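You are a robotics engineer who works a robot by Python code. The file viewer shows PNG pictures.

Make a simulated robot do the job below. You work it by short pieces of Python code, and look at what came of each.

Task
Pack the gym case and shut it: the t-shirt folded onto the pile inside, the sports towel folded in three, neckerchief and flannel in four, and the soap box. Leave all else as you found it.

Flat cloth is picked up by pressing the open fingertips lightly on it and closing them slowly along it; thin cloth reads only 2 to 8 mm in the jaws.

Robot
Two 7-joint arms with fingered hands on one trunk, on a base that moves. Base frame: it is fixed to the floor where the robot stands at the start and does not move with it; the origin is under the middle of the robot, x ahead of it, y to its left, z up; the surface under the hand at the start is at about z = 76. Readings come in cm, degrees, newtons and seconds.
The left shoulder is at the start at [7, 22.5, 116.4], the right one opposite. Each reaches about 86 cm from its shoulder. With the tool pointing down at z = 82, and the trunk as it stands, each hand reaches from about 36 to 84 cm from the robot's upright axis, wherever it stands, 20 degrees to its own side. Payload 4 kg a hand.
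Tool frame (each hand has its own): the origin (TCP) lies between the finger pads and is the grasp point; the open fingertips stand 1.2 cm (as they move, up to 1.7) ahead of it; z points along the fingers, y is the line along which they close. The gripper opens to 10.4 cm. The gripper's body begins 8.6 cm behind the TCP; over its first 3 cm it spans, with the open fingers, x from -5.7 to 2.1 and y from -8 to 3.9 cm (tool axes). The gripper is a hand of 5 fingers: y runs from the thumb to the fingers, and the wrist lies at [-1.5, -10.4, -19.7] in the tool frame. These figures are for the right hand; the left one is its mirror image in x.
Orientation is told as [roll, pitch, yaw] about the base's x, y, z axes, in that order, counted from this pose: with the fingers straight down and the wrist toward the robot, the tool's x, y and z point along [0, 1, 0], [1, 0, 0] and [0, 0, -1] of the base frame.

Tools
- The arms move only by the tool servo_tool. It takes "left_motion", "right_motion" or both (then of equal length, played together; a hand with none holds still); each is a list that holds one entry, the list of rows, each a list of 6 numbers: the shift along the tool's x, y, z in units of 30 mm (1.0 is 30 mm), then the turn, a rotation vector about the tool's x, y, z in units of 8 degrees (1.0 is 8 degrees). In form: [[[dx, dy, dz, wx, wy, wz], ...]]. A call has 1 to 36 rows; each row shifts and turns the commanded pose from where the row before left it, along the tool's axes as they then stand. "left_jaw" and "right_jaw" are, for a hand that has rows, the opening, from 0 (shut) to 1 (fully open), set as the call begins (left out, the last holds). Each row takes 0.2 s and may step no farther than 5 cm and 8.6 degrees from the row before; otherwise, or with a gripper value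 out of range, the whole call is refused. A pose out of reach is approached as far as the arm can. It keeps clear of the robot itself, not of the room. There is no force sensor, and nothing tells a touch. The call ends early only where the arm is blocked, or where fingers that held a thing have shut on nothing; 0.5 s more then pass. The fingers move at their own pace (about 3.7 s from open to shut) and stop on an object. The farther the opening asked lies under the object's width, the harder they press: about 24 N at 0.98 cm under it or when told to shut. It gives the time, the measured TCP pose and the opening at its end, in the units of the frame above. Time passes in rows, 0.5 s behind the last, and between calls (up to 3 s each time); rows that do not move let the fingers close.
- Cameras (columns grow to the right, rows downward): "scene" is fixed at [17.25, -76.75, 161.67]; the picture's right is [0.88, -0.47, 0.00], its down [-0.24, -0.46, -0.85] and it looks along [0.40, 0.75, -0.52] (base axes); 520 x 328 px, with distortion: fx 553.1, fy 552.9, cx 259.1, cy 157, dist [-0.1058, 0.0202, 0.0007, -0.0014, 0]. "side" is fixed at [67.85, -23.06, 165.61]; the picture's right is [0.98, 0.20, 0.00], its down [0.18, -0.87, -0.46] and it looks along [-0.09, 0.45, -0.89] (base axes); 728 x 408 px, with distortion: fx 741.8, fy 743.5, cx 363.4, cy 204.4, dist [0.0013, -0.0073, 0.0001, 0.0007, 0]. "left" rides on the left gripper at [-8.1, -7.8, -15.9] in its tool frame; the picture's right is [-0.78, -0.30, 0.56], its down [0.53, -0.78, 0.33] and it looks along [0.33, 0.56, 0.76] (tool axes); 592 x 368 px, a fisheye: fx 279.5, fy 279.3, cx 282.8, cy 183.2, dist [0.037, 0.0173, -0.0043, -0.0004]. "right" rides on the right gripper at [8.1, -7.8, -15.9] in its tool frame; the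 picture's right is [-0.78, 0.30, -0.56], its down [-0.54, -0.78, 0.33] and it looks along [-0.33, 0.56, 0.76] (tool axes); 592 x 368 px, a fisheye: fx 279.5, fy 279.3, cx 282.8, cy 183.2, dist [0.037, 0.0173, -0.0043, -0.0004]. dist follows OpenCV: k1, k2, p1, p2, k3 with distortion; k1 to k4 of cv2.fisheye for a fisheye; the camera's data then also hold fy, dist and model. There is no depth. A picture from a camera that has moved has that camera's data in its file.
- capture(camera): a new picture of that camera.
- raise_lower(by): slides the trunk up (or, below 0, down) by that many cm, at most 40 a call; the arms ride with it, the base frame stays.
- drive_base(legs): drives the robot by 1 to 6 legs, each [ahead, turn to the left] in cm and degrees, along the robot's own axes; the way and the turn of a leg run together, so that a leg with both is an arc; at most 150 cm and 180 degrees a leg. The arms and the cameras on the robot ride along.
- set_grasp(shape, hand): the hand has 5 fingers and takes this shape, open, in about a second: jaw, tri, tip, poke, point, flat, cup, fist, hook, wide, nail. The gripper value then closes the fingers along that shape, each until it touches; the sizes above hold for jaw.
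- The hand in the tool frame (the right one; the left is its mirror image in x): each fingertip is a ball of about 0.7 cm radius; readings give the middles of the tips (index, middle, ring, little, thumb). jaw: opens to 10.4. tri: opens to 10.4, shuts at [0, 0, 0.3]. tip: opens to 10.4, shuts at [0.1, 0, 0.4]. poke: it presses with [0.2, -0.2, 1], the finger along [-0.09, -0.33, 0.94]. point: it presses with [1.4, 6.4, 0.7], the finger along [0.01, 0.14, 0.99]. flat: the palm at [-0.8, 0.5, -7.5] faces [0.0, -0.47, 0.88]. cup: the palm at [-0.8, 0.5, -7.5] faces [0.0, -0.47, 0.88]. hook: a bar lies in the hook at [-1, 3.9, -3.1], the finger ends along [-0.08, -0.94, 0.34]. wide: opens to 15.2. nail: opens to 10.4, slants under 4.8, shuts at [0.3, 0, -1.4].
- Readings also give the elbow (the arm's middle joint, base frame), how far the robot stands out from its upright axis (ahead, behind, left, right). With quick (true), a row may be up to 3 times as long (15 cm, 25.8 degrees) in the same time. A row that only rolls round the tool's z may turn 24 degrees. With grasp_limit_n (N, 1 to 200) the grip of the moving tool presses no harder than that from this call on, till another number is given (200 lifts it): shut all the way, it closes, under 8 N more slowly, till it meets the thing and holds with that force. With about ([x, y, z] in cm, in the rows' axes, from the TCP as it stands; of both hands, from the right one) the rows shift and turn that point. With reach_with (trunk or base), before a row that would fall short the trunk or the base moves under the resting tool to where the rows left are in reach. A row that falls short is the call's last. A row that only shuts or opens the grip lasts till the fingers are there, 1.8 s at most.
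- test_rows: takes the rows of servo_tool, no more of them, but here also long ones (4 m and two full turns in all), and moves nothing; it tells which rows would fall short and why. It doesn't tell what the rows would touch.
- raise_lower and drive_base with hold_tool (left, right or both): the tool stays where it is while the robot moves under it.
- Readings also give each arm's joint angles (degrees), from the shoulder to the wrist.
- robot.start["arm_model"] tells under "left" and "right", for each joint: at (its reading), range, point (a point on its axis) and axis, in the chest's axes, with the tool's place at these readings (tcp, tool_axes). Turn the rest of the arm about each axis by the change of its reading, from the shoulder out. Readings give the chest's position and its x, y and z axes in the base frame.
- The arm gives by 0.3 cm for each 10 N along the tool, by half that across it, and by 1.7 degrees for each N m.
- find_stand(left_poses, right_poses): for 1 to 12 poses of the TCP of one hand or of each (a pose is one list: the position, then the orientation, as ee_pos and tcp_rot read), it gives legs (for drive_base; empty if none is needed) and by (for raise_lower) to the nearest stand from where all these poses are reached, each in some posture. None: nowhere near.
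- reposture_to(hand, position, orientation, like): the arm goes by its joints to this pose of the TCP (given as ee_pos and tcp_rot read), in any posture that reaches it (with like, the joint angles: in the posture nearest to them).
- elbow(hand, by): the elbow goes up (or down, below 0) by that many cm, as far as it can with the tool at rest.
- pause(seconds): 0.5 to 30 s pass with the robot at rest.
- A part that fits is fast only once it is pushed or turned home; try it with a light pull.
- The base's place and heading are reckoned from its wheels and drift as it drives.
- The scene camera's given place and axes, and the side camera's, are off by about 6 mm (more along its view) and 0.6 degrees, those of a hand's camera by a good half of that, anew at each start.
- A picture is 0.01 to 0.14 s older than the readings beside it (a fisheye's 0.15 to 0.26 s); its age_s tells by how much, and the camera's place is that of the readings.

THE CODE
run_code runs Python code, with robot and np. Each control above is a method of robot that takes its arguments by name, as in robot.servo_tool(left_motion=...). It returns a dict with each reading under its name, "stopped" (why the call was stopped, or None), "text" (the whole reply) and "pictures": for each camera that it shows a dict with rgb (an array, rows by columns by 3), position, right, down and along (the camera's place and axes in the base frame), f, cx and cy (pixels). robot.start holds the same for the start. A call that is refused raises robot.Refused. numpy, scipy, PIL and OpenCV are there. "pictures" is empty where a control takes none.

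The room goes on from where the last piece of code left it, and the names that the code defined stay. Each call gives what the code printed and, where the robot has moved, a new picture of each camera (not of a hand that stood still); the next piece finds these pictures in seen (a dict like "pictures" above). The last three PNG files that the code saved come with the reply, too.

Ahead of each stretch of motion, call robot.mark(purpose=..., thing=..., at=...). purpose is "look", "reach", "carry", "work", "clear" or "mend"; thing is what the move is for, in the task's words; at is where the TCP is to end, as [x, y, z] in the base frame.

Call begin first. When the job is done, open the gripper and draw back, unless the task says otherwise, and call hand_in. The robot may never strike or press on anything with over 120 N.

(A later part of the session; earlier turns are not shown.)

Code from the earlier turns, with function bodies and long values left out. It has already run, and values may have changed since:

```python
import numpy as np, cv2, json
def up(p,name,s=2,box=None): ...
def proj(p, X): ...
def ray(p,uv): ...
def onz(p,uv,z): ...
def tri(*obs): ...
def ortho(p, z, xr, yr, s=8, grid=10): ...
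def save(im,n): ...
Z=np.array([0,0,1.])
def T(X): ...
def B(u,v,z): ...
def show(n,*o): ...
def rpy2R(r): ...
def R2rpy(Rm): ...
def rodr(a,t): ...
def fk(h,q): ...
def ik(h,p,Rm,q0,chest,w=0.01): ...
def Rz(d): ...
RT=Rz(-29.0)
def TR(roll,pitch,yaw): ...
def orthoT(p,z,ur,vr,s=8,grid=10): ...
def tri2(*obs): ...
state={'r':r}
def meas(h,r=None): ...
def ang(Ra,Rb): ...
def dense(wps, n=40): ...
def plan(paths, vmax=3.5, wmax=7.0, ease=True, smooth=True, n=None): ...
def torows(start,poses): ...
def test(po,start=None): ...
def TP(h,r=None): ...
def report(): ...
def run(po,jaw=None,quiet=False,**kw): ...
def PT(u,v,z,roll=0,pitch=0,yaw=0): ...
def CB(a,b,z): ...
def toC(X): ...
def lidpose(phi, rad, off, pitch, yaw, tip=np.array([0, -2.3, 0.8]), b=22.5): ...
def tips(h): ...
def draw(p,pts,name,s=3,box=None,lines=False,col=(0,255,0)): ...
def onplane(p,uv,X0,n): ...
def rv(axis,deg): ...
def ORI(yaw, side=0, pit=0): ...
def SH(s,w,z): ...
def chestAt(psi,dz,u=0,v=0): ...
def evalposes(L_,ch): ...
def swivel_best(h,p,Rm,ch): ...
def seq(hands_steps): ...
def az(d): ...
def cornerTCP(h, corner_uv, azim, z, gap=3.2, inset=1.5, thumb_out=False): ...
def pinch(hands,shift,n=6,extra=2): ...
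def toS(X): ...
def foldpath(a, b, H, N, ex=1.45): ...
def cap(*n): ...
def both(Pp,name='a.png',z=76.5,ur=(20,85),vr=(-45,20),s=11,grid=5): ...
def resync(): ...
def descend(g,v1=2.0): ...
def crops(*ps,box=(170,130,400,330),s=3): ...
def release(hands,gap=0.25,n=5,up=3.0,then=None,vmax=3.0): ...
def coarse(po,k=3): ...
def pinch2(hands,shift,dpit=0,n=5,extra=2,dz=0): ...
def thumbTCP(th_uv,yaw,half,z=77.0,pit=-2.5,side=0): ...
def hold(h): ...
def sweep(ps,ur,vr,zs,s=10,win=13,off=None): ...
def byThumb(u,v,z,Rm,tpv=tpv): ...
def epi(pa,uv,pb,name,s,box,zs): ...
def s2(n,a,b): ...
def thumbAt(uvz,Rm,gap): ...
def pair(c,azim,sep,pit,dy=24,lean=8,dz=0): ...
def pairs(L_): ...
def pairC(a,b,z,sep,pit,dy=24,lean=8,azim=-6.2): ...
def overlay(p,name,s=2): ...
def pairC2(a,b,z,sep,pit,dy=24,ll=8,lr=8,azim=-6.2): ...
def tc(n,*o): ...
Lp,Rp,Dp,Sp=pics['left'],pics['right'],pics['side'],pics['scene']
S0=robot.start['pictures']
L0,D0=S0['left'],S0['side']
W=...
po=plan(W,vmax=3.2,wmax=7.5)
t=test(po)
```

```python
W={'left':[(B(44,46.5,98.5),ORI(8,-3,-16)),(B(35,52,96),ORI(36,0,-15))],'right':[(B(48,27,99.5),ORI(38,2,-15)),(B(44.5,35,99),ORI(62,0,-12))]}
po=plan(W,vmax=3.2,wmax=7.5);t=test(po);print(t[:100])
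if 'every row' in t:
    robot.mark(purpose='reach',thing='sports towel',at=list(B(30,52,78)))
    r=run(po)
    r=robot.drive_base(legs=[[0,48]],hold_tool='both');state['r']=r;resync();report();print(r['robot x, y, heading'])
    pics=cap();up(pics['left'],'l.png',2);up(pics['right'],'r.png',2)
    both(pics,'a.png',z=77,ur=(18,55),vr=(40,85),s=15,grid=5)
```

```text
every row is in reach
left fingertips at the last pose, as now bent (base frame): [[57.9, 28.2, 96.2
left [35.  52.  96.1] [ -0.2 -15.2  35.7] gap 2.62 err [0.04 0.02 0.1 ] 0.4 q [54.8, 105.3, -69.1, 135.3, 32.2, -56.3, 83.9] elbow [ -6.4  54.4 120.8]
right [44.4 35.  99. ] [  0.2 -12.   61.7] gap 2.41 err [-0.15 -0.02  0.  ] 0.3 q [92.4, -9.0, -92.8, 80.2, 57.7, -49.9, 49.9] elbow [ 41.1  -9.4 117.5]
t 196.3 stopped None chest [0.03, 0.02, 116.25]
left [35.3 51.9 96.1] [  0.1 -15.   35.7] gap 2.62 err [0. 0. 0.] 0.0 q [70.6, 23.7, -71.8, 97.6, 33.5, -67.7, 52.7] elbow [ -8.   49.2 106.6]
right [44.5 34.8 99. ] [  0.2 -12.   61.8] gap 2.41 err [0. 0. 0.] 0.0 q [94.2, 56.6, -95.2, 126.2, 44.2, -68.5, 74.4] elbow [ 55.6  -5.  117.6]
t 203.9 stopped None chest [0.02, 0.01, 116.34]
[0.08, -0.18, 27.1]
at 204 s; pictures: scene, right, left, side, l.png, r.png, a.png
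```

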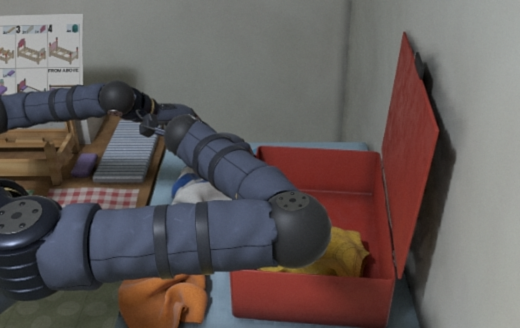

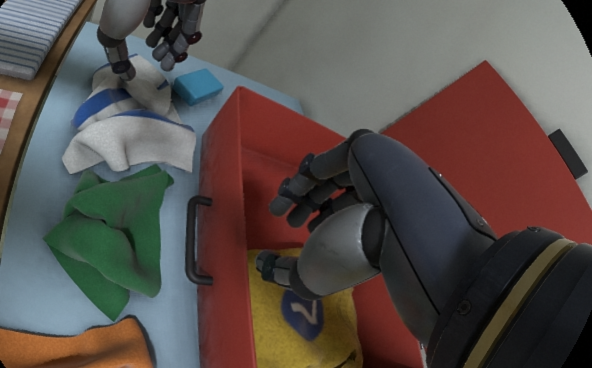

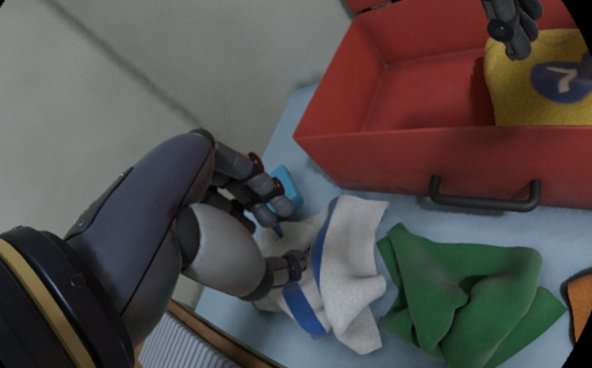

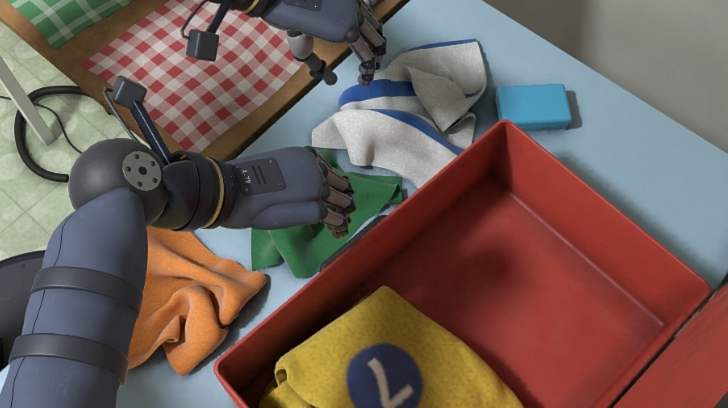

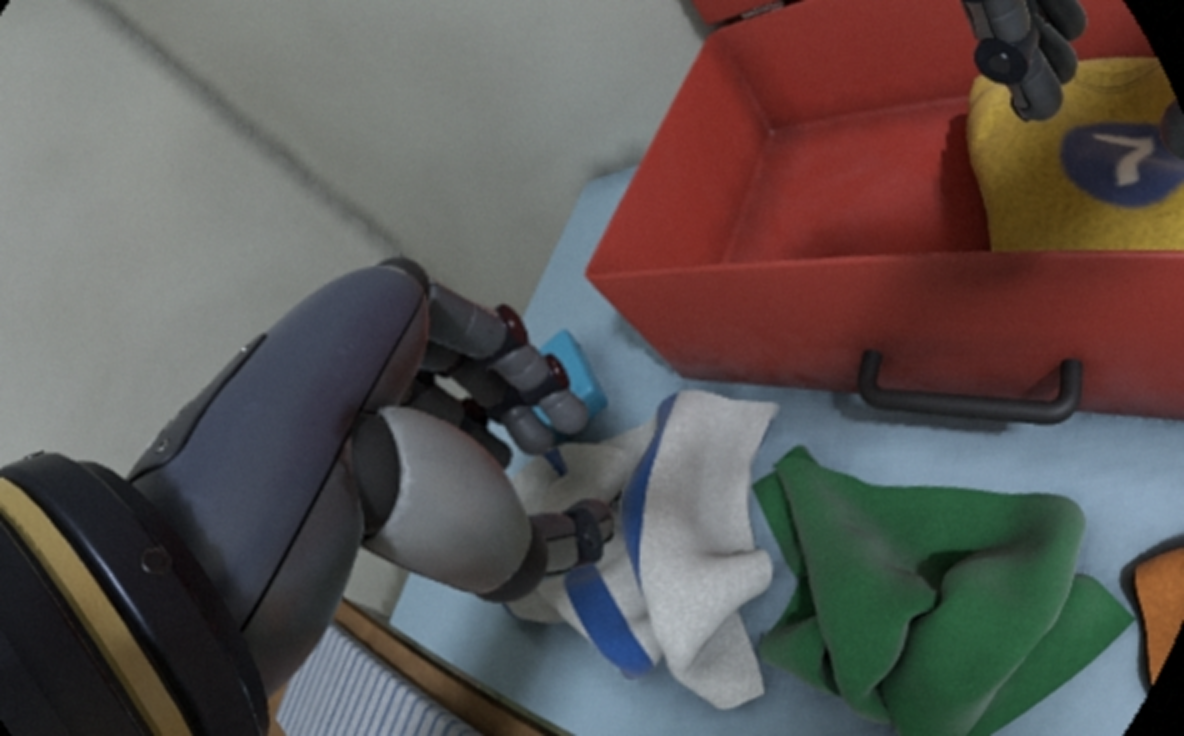

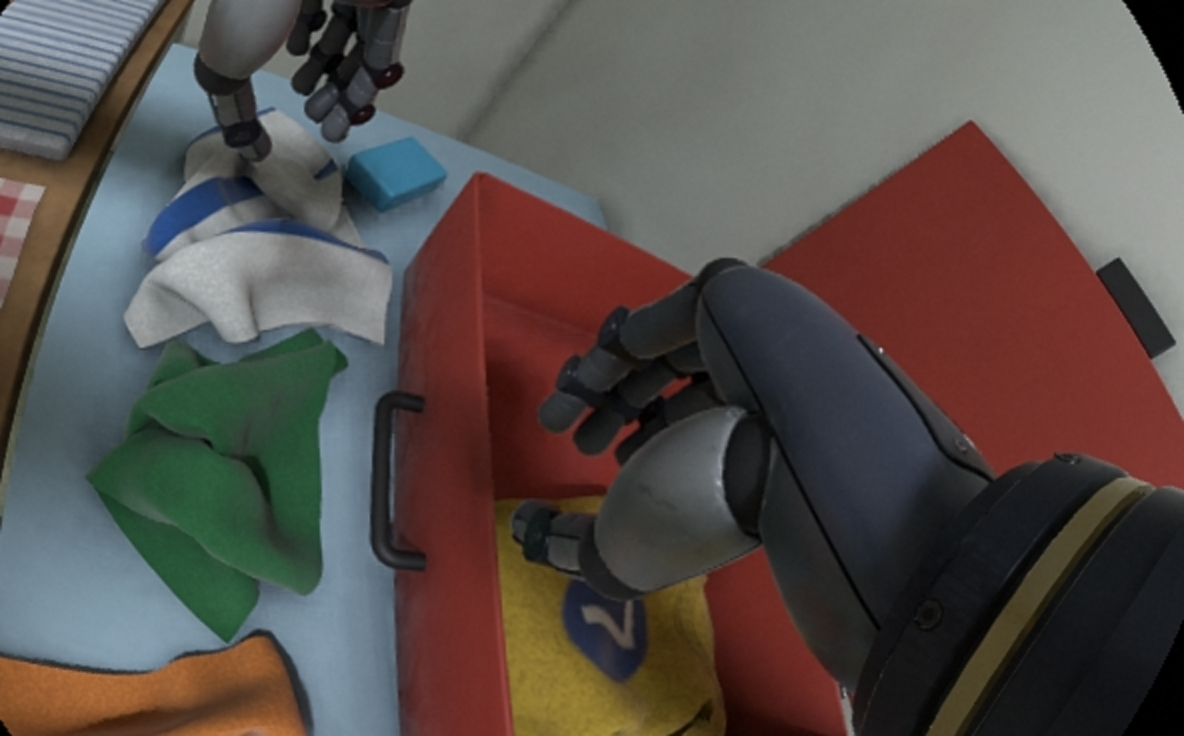

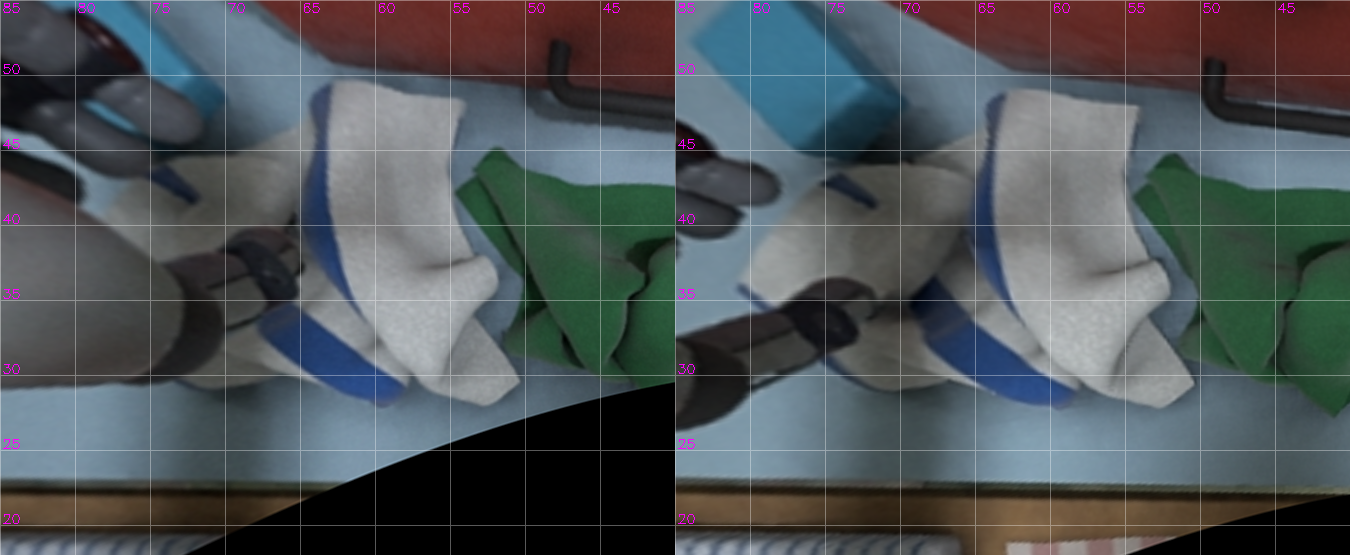

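```python
Lp,Rp,Dp,Sp=pics['left'],pics['right'],pics['side'],pics['scene']
def tt(n,*o,s=2):
    X,e=tri(*[(p,np.array(uv)/s) for p,uv in o]);print(n,T(X),e);return T(X)
tt('C',(Lp,(764,692)),(Rp,(140,348)),(Dp,(626,292)))
tt('C2',(Lp,(724,708)),(Rp,(124,318)),(Dp,(625,260)))
tt('C3',(Lp,(683,682)),(Rp,(145,285)),(Dp,(665,235)))
tt('pleat base',(Lp,(738,610)),(Rp,(210,322)),(Dp,(697,300)))
tt('D',(Lp,(779,406)),(Rp,(384,343)))
tt('D2',(Lp,(682,391)),(Rp,(390,268)))
tt('green tip',(Lp,(800,447)),(Rp,(346,365)))
tt('green tip2',(Lp,(754,485)),(Rp,(312,330)))
up(Lp,'l.png',7,(290,180,410,368));up(Rp,'r.png',7,(55,90,210,190))
Zm,bst=sweep([Lp,Rp],(25,52),(48,66),np.arange(76,84,0.2),s=10,win=13)
np.set_printoptions(linewidth=250)
print('v',np.arange(66,48,-1.5))
for i in range(0,270,15): print(round(52-i/10,1),np.where(bst[i,::15]>0.6,Zm[i,::15]-76,np.nan).round(1))
```

```text
C [29.6 49.6 78.6] [0.15, 0.17, 0.08]
C2 [28.2 51.1 79.4] [0.22, 0.21, 0.11]
C3 [28.9 54.3 79.2] [0.06, 0.35, 0.31]
pleat base [33.8 52.3 78.9] [0.23, 0.22, 0.1]
D [47.5 53.4 78.2] [0.04, 0.04]
D2 [48.3 61.  78.8] [0.15, 0.15]
green tip [44.9 51.8 76.9] [0.16, 0.16]
green tip2 [42.2 54.6 76.6] [0.13, 0.13]
v [66.  64.5 63.  61.5 60.  58.5 57.  55.5 54.  52.5 51.  49.5]
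52.0 [3.2 2.  2.  6.4 nan nan nan nan nan nan nan nan]
50.5 [1.8 2.  2.2 2.8 3.2 nan 3.2 nan 2.6 nan nan nan]
49.0 [0.  3.  nan nan 3.6 4.  3.8 4.  3.6 3.8 4.  4. ]
47.5 [0.6 1.  1.4 1.6 nan 4.  3.8 3.8 4.2 4.2 3.6 0.6]
46.0 [3.  1.6 2.  2.4 3.  4.  3.8 0.  4.6 nan nan 1. ]
44.5 [5.  1.8 2.6 2.8 3.2 4.2 0.2 0.2 0.  nan 1.6 2.2]
43.0 [6.2 6.6 2.8 3.4 3.6 4.4 0.6 1.4 nan nan 2.  2.6]
41.5 [6.4 6.6 7.6 4.  4.  4.8 0.6 1.2 1.2 nan nan 3. ]
40.0 [5.2 nan nan 4.4 4.6 5.  nan 1.2 1.2 1.2 nan 3.6]
38.5 [nan nan nan 4.2 5.  5.2 3.  1.4 1.4 nan nan nan]
37.0 [nan nan nan nan 5.2 5.4 5.8 4.2 5.4 6.8 nan nan]
35.5 [nan nan nan nan 5.2 5.6 5.8 0.  0.4 7.4 1.4 nan]
34.0 [nan nan nan 4.6 5.2 5.6 5.8 6.2 1.2 1.2 0.4 nan]
32.5 [nan nan 5.4 5.  5.2 5.2 5.6 5.8 2.4 1.6 1.6 1.6]
31.0 [4.8 5.2 5.8 6.2 6.  5.2 5.4 5.2 2.6 1.6 1.6 1.6]
29.5 [4.6 5.6 7.  5.8 5.8 5.6 5.2 3.6 3.2 3.  1.2 1.4]
28.0 [7.8 5.4 6.8 5.4 5.4 5.6 6.6 3.2 3.  0.  nan nan]
26.5 [2.4 nan nan 2.2 3.8 5.  7.4 nan nan nan nan nan]
at 204 s; pictures: l.png, r.png
```

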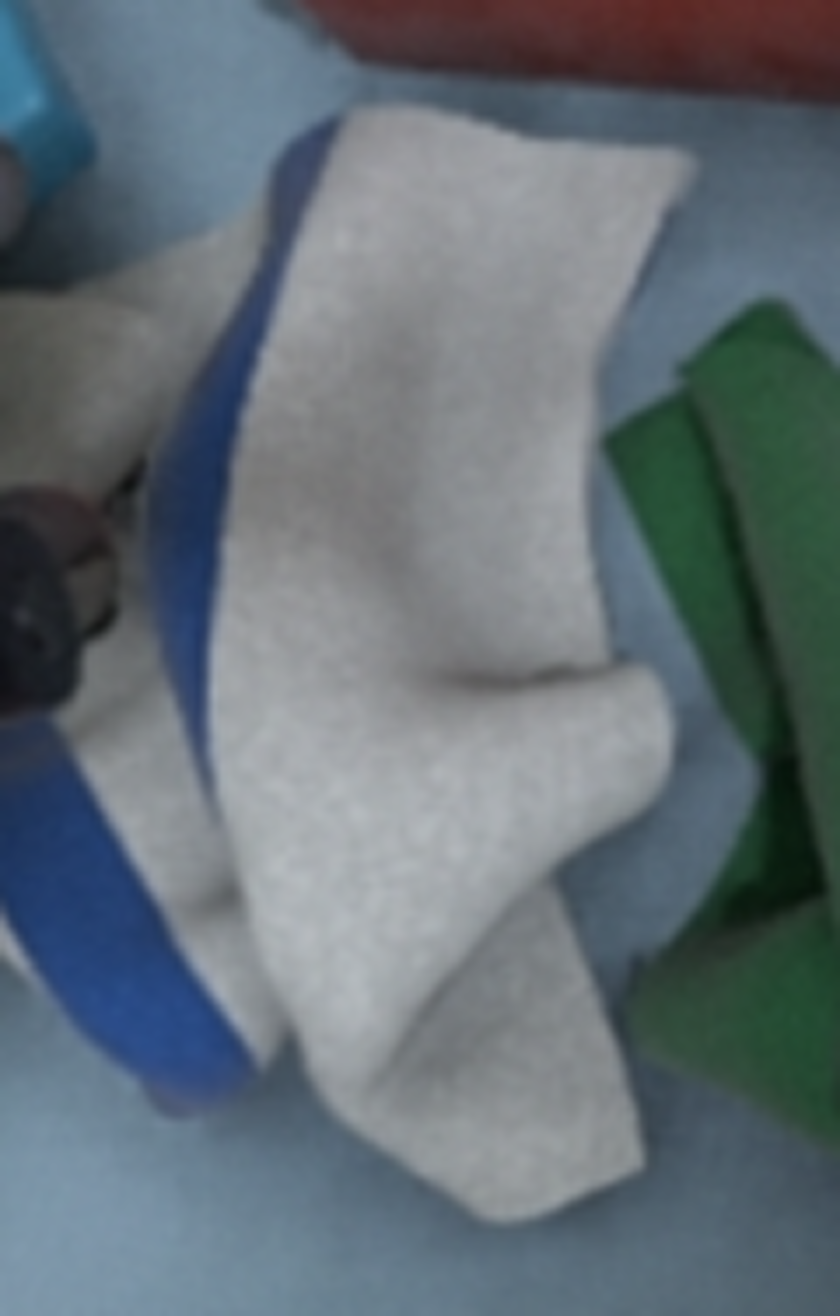

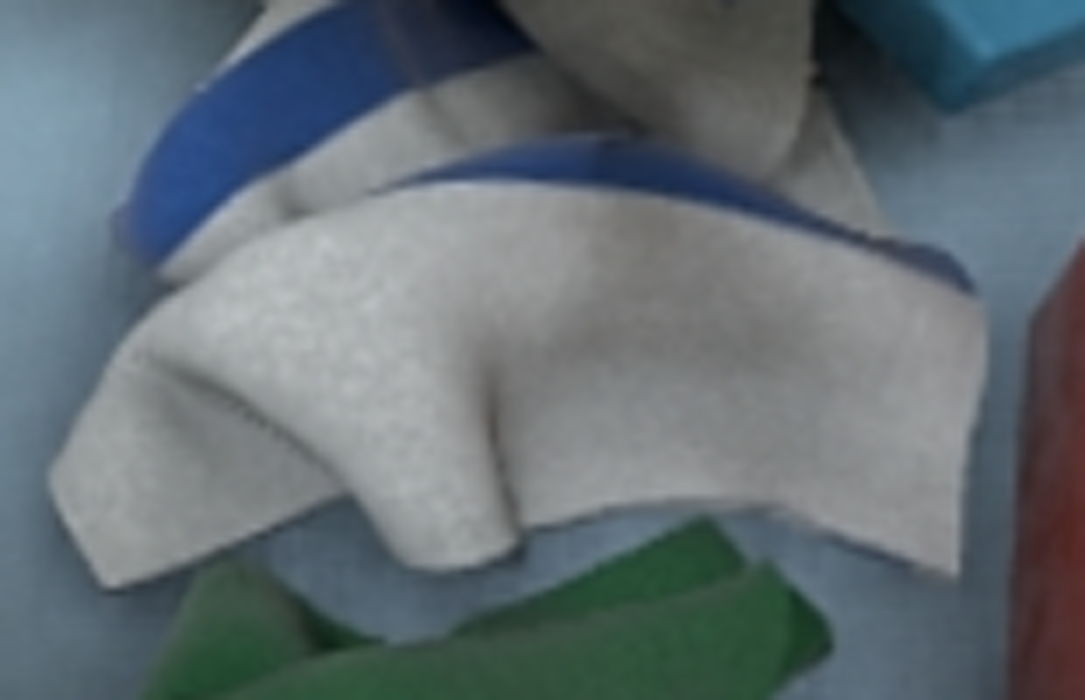

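```python
def scoop_in(h,th,yaw,side,pit,gap,back=1.0,up_=5.0):
    Rm=ORI(yaw,side,pit);g=thumbAt(th,Rm,gap)
    return [(g[0]+Z*up_-RT@az(yaw)*back,Rm),(g[0]+Z*1.0,Rm)],g
def scoop_close(th,yaw,side,pit,gap,travel,off=(0,0,0),extra=2,dz=-0.05):
    Rm=ORI(yaw,side,pit);n=int(round((gap-0.4)/0.57));th=np.array(th,float)
    L_=[thumbAt(th+az(yaw)*travel*k/n+np.array(off)*min(1,k/3)+Z*dz,Rm,gap-(gap-0.4)*k/n) for k in range(1,n+1)]
    return L_+[L_[-1]]*extra
thC=(28.0,48.2,76.85)
a,gL=scoop_in('left',thC,60,0,-35,4.5)
aR=[(B(44,39,98),ORI(70,0,-14)),(B(43.5,42,97),ORI(75,0,-15))]
po=seq([({'left':a,'right':aR},dict(vmax=2.8)),({'left':[gL],'right':[aR[-1]]},dict(vmax=0.5,ease=False))])
t=test(po);print(t[:200])
if 'every row' in t:
    robot.mark(purpose='reach',thing='sports towel',at=list(gL[0]))
    r=run(po,{'left':4.5/10.4,'right':4.5/10.4})
    print([T(t).tolist() for t in tips('left')])
    pics=cap();up(pics['left'],'l.png',2);up(pics['right'],'r.png',2)
```

```text
every row is in reach
left fingertips at the last pose, as now bent (base frame): [[51.8, 30.2, 79.6], [50.8, 31.6, 79.5], [49.8, 33.0, 79.9], [48.6, 34.0, 81.0], [48.6, 29.0, 77.4]]
right fingertips 
left [29.2 50.2 78.9] [ -0.1 -35.2  59.8] gap 4.45 err [ 0.05 -0.04  0.05] 0.3 q [44.8, 22.3, -85.3, 97.2, -26.4, -77.8, 93.9] elbow [-11.4  42.7  94.2]
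right [43.5 42.  97. ] [  0.1 -15.   74.9] gap 4.25 err [ 0.02 -0.03 -0.02] 0.1 q [90.3, 49.1, -95.8, 113.5, 42.9, -52.9, 63.5] elbow [ 55.1  -0.7 116.2]
t 206.6 stopped None chest [-0.0, -0.02, 116.32]
[[31.2, 52.2, 80.2], [29.6, 53.1, 80.3], [28.1, 53.7, 80.6], [26.4, 54.0, 81.7], [28.2, 48.2, 76.9]]
at 207 s; pictures: scene, right, left, side, l.png, r.png
```

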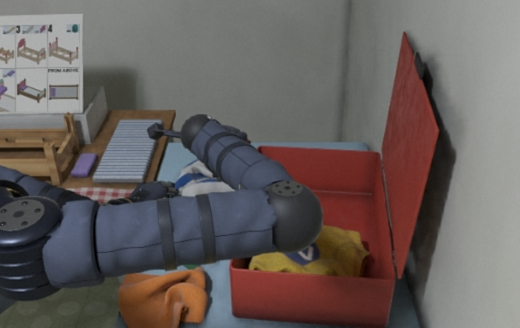

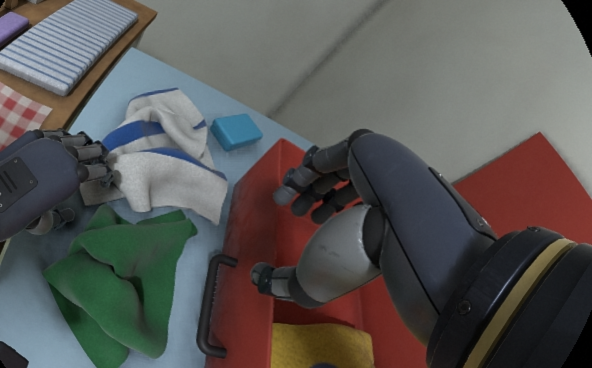

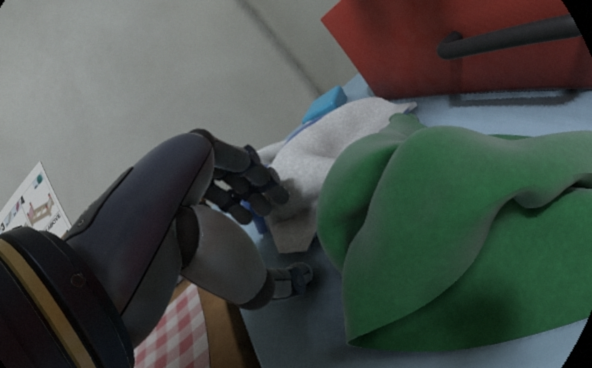

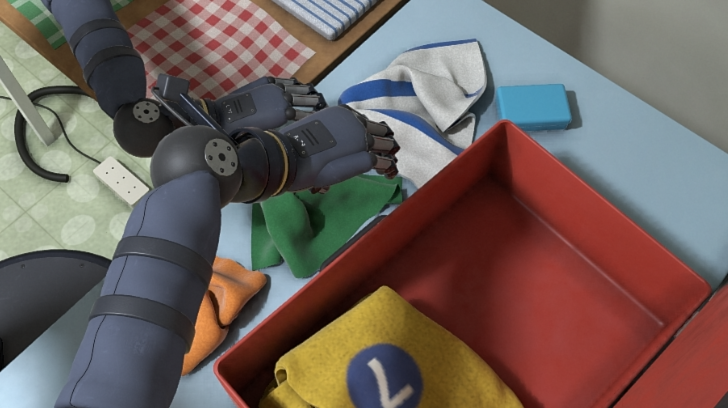

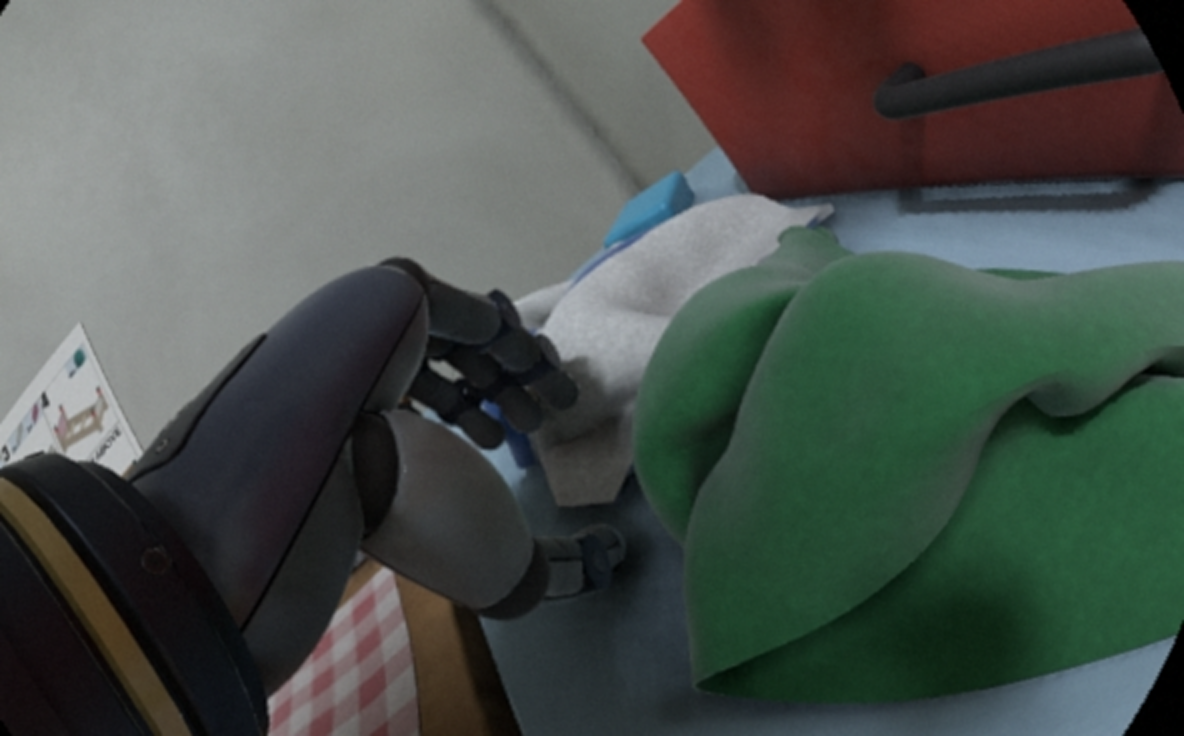

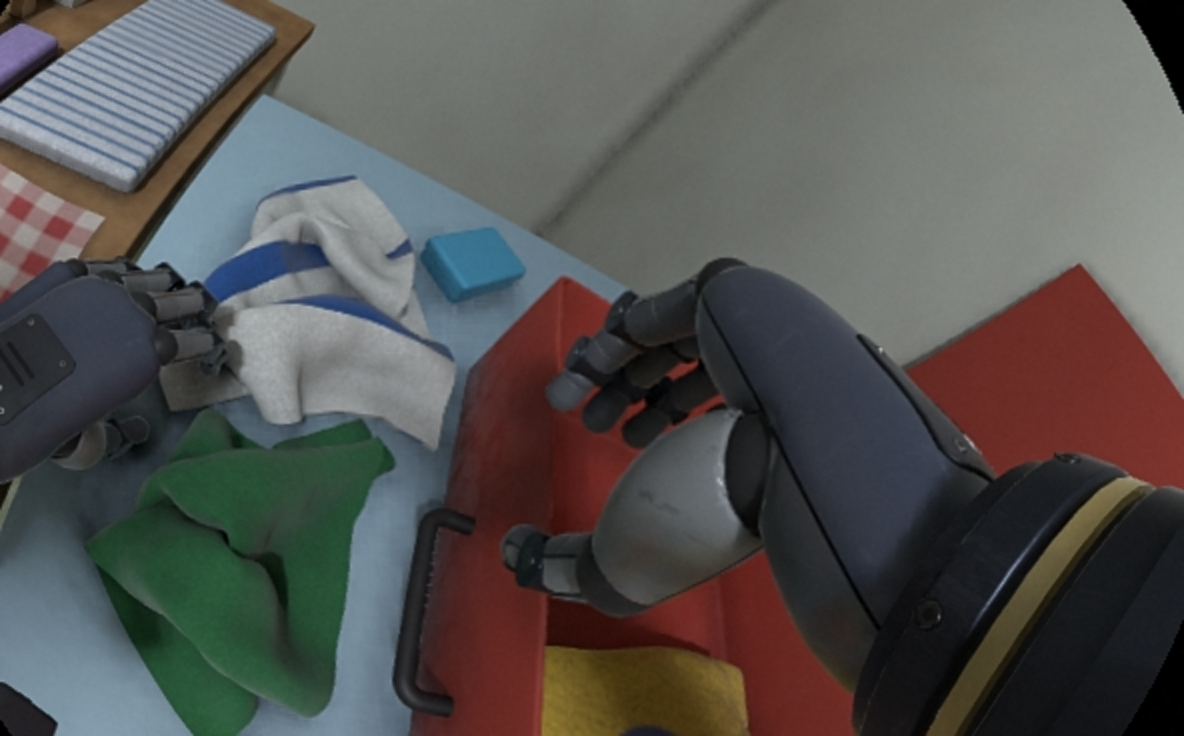

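```python
cl=scoop_close(thC,60,0,-35,4.5,4.3,extra=3)
r=run({'left':cl},{'left':0},grasp_limit_n=8)
print(hold('left'),[T(t).tolist() for t in tips('left')])
pics=cap();up(pics['left'],'l.png',2);up(pics['right'],'r.png',4,(0,70,300,270))
```

```text
left [30.5 52.4 77.8] [ -0.1 -35.2  59.8] gap 0.0 err [ 0.06 -0.09  0.22] 0.3 q [45.4, 20.9, -84.2, 91.0, -26.1, -73.0, 94.9] elbow [-10.4  42.6  94.3]
right [43.5 41.9 97. ] [  0.1 -15.   74.9] gap 4.25 err [ 0.01 -0.06 -0.01] 0.1 q [90.3, 49.1, -95.8, 113.6, 42.9, -52.9, 63.5] elbow [ 55.1  -0.7 116.2]
t 209.1 stopped None chest [-0.01, -0.03, 116.32]
[1.54, 1.77] [[31.5, 52.6, 77.7], [29.9, 53.5, 77.6], [28.2, 53.9, 77.8], [26.5, 54.1, 79.0], [30.4, 51.9, 76.9]]
at 209 s; pictures: scene, left, side, l.png, r.png
```

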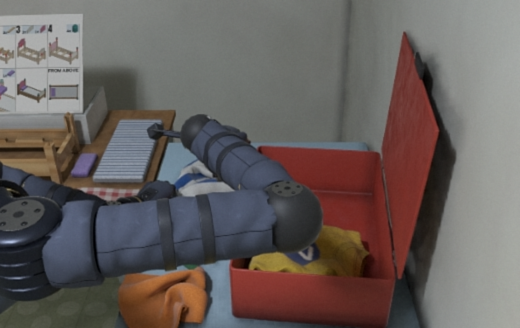

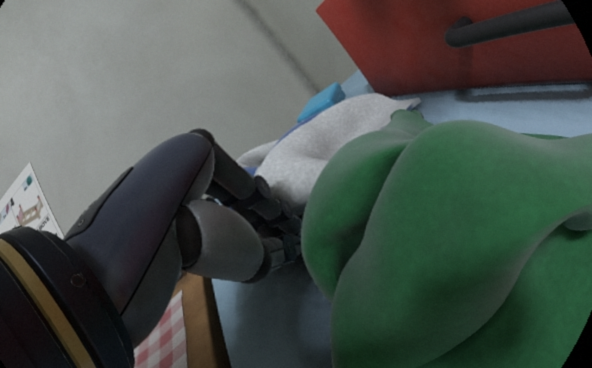

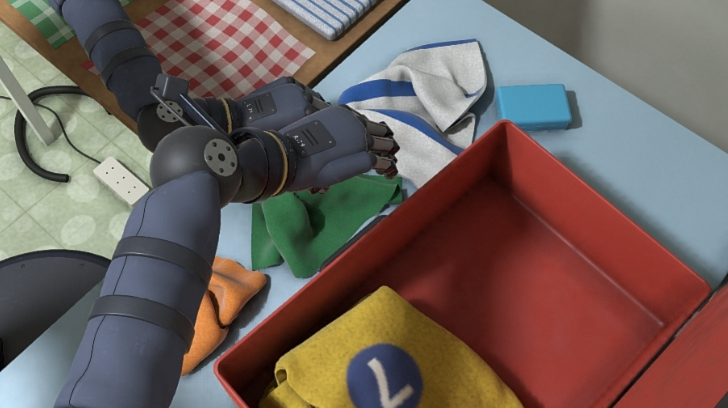

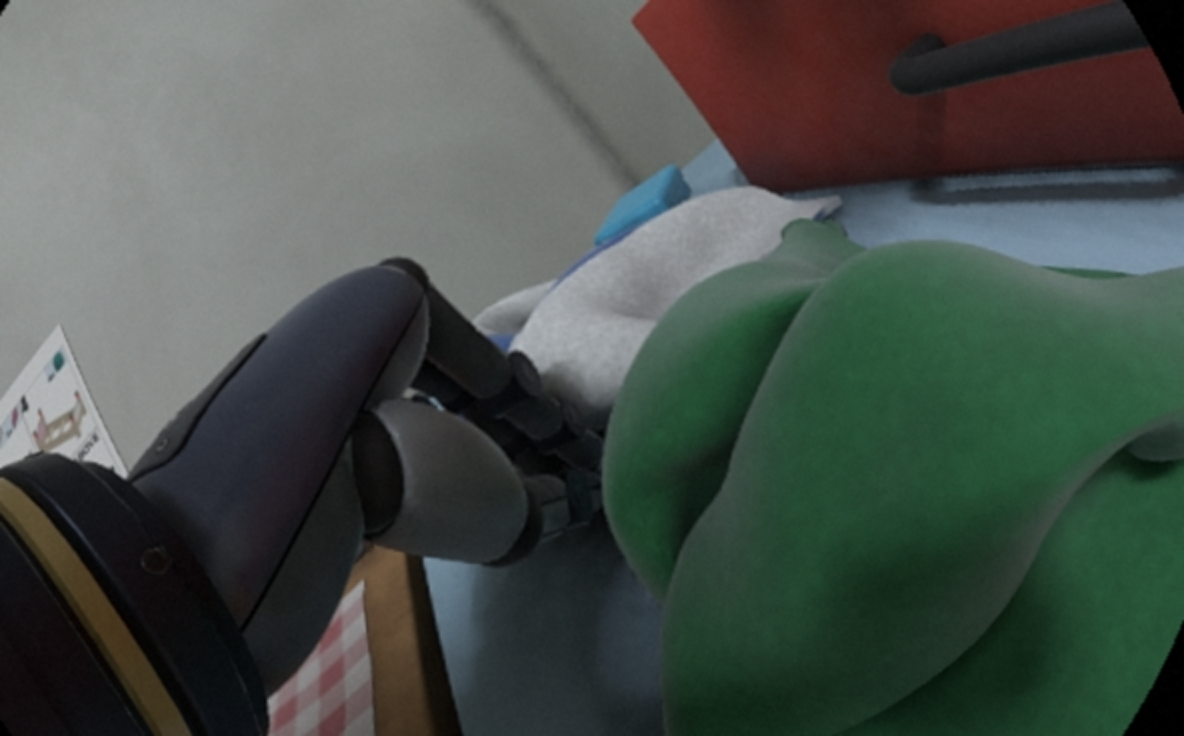

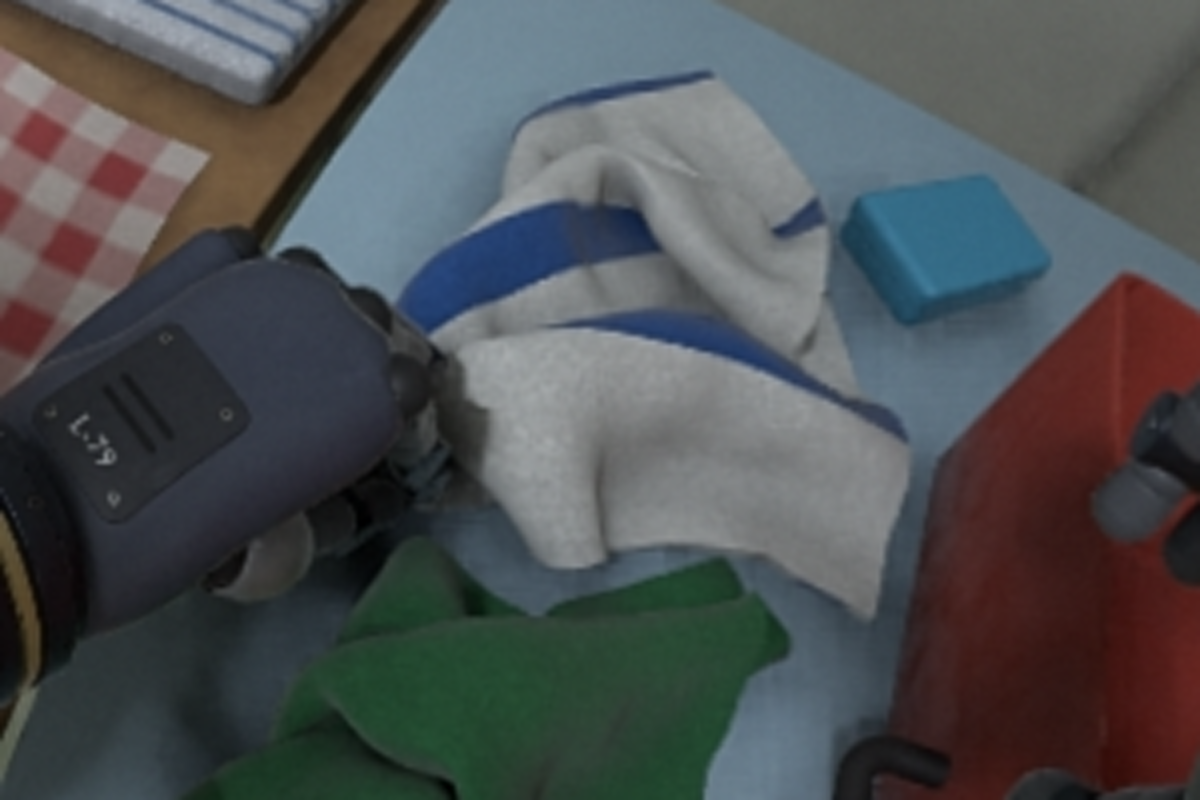

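```python
W={'left':[(B(29,52.6,81.5),ORI(60,0,-34)),(B(24,54.5,86),ORI(58,0,-30)),(B(17.5,57,89),ORI(55,0,-27))]}
po=plan(W,vmax=2.0);t=test(po);print(t[:100])
if 'every row' in t:
    robot.mark(purpose='work',thing='sports towel',at=list(W['left'][-1][0]))
    r=run(po);print(hold('left'))
    pics=cap();up(pics['left'],'l.png',2);up(pics['right'],'r.png',4,(0,70,300,270));up(pics['side'],'s.png',4,(220,0,520,220))
```

```text
every row is in reach
left fingertips at the last pose, as now bent (base frame): [[43.8, 41.1, 88.7
left [17.5 57.  88.9] [ -0.1 -27.3  55. ] gap 0.0 err [ 0.05  0.02 -0.08] 0.3 q [53.3, 50.9, -75.7, 120.7, 0.4, -67.8, 80.4] elbow [-25.   47.  103.3]
right [43.5 42.  97. ] [  0.1 -14.9  74.9] gap 4.25 err [ 0.03 -0.01 -0.04] 0.2 q [90.4, 49.1, -95.8, 113.6, 43.0, -52.9, 63.5] elbow [ 55.1  -0.7 116.2]
t 212.5 stopped None chest [0.03, 0.0, 116.25]
[1.18, 1.42]
at 212 s; pictures: scene, left, side, l.png, r.png, s.png
```

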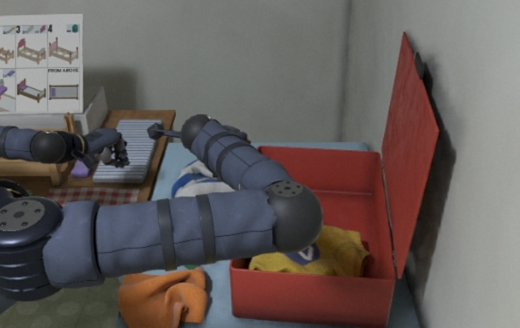

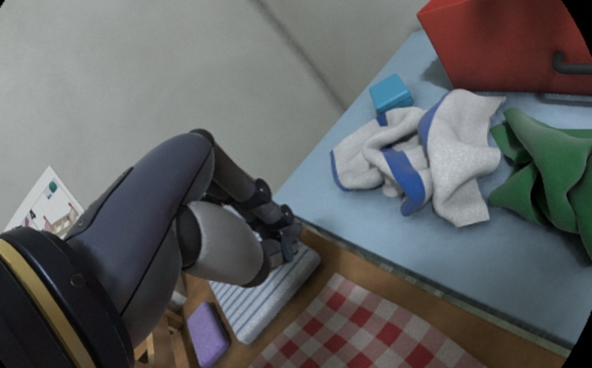

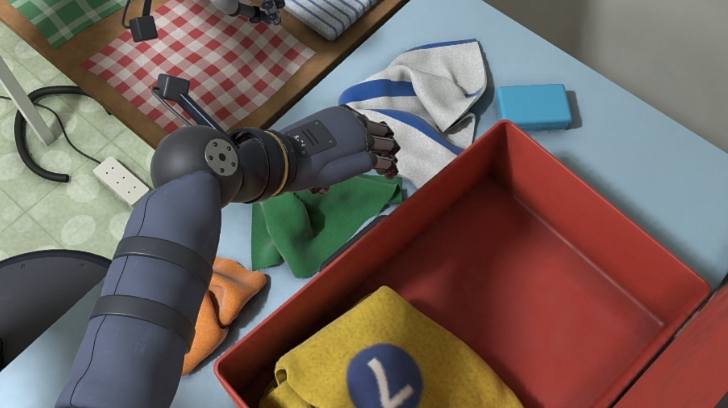

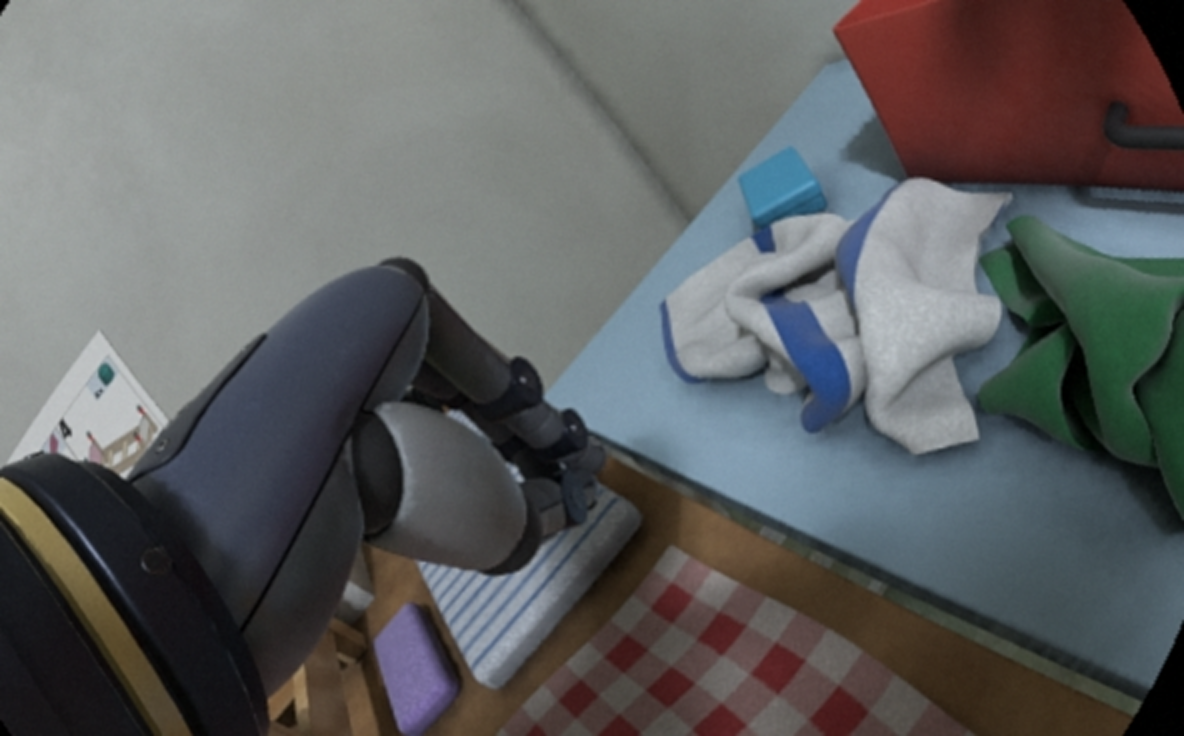

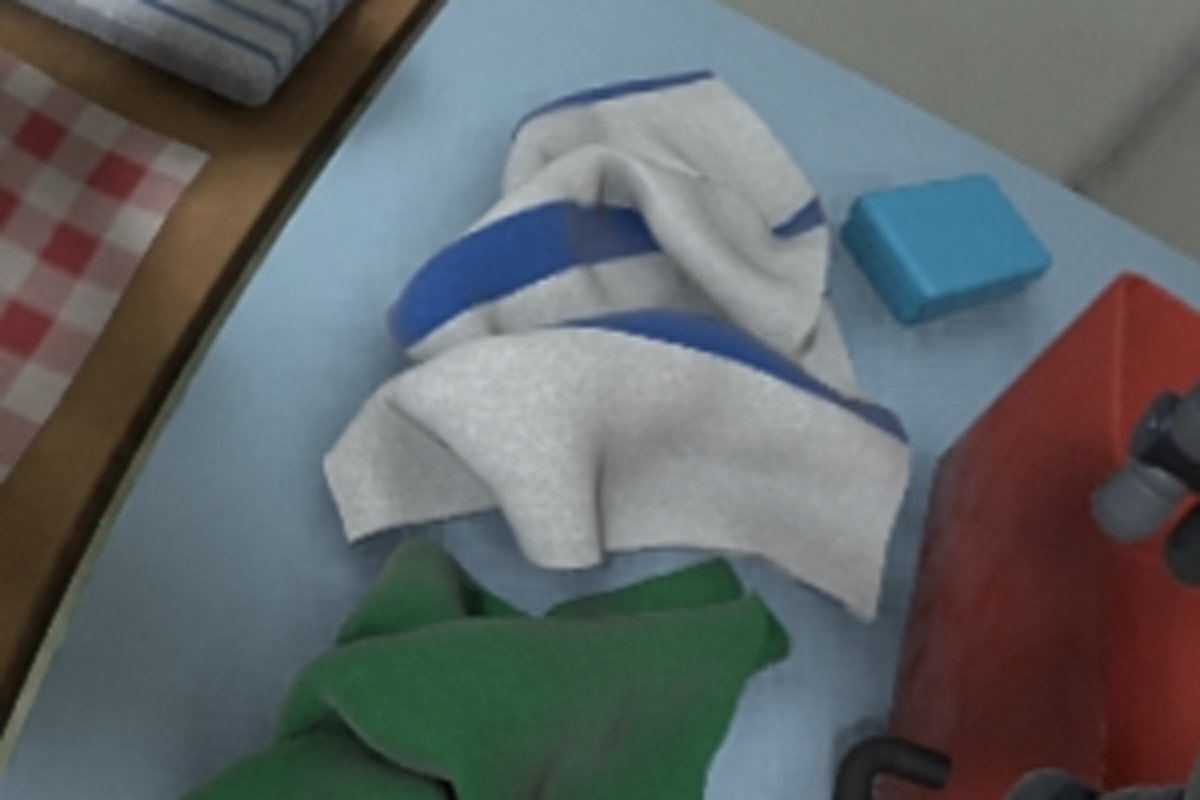

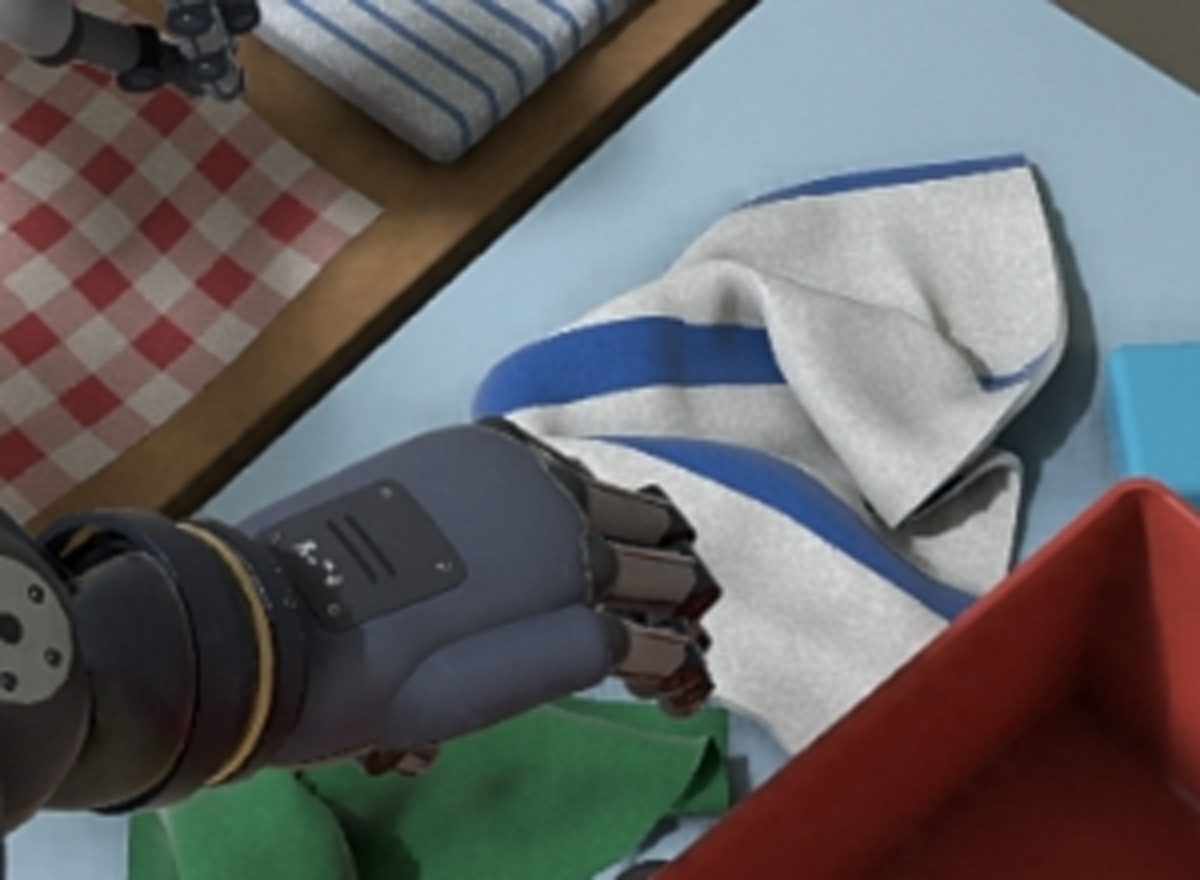

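```python
Lp,Rp,Dp,Sp=pics['left'],pics['right'],pics['side'],pics['scene']
def R4(x,y): return (2*x/4,2*(70+y/4))
tt('C',(Lp,(979,440)),(Rp,R4(350,543)))
tt('C2',(Lp,(916,454)),(Rp,R4(324,460)))
tt('C3',(Lp,(868,418)),(Rp,R4(390,385)))
tt('pleat base',(Lp,(951,357)),(Rp,R4(498,508)))
tt('under edge',(Lp,(835,420)),(Rp,R4(408,352)))
tt('D',(Lp,(1012,196)),(Rp,R4(872,618)))
up(Lp,'l.png',6,(320,80,520,240))
```

```text
C [29.7 50.3 76.8] [0.06, 0.06]
C2 [28.  52.7 77.1] [0.03, 0.03]
C3 [29.1 56.  77.6] [0.03, 0.03]
pleat base [33.9 53.3 77.2] [0.08, 0.08]
under edge [29.1 58.4 76.5] [0.07, 0.07]
D [48.  53.9 77. ] [0.06, 0.06]
at 212 s; pictures: l.png
```

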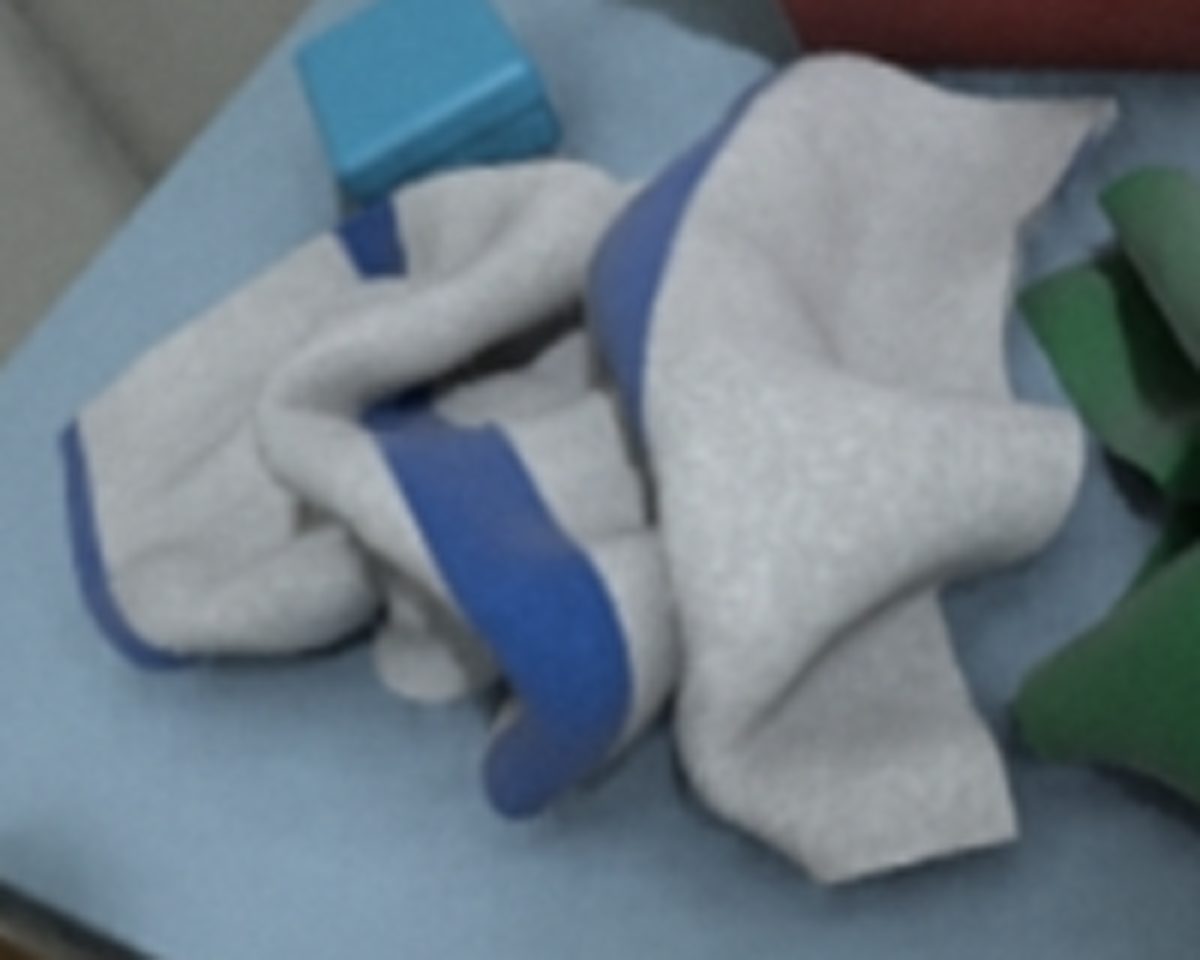

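```python
def loopTCP(h,th_uv,yaw,gap,z=77.15,pit=-2.0,side=0):
    Rm=ORI(yaw,side,pit);return (RT@(np.array([th_uv[0],th_uv[1],z])+az(yaw)*(gap/2+0.8)),Rm)
gL=loopTCP('left',(30.1,51.7),82,2.8)
po=seq([({'left':[(gL[0]+Z*8+RT@np.array([-4,0.5,0]),ORI(72,0,-12)),(gL[0]+Z*4,gL[1]),(gL[0]+Z*0.9,gL[1])]},dict(vmax=2.6)),({'left':[gL]},dict(vmax=0.35,ease=False))])
t=test(po);print(t[:200])
if 'every row' in t:
    robot.mark(purpose='mend',thing='sports towel',at=list(gL[0]))
    r=run(po,{'left':2.8/10.4},grasp_limit_n=200)
    print([T(t).tolist() for t in tips('left')])
    pics=cap();up(pics['left'],'l.png',2);up(pics['right'],'r.png',4,(0,70,300,270))
```

```text
every row is in reach
left fingertips at the last pose, as now bent (base frame): [[53.4, 32.0, 76.7], [52.0, 33.2, 76.8], [50.7, 34.4, 77.0], [49.7, 35.3, 78.3], [52.2, 31.8, 76.9]]
left [30.6 54.  78. ] [-0.4 -2.9 81.9] gap 2.92 err [0.2  0.1  0.88] 1.0 q [54.7, 11.3, -72.1, 77.0, 14.6, -87.4, 86.3] elbow [-3.6 43.4 97.9]
right [43.4 41.8 97.1] [  0.  -15.1  74.9] gap 4.25 err [-0.11 -0.16  0.07] 0.1 q [90.3, 49.1, -95.8, 113.6, 42.9, -52.9, 63.6] elbow [ 55.1  -0.6 116.2]
t 215.4 stopped None chest [-0.17, -0.11, 116.3]
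[[31.4, 55.8, 77.9], [29.8, 56.2, 77.7], [28.2, 56.2, 78.1], [26.6, 56.6, 79.2], [30.4, 51.9, 77.7]]
at 216 s; pictures: scene, left, side, l.png, r.png
```

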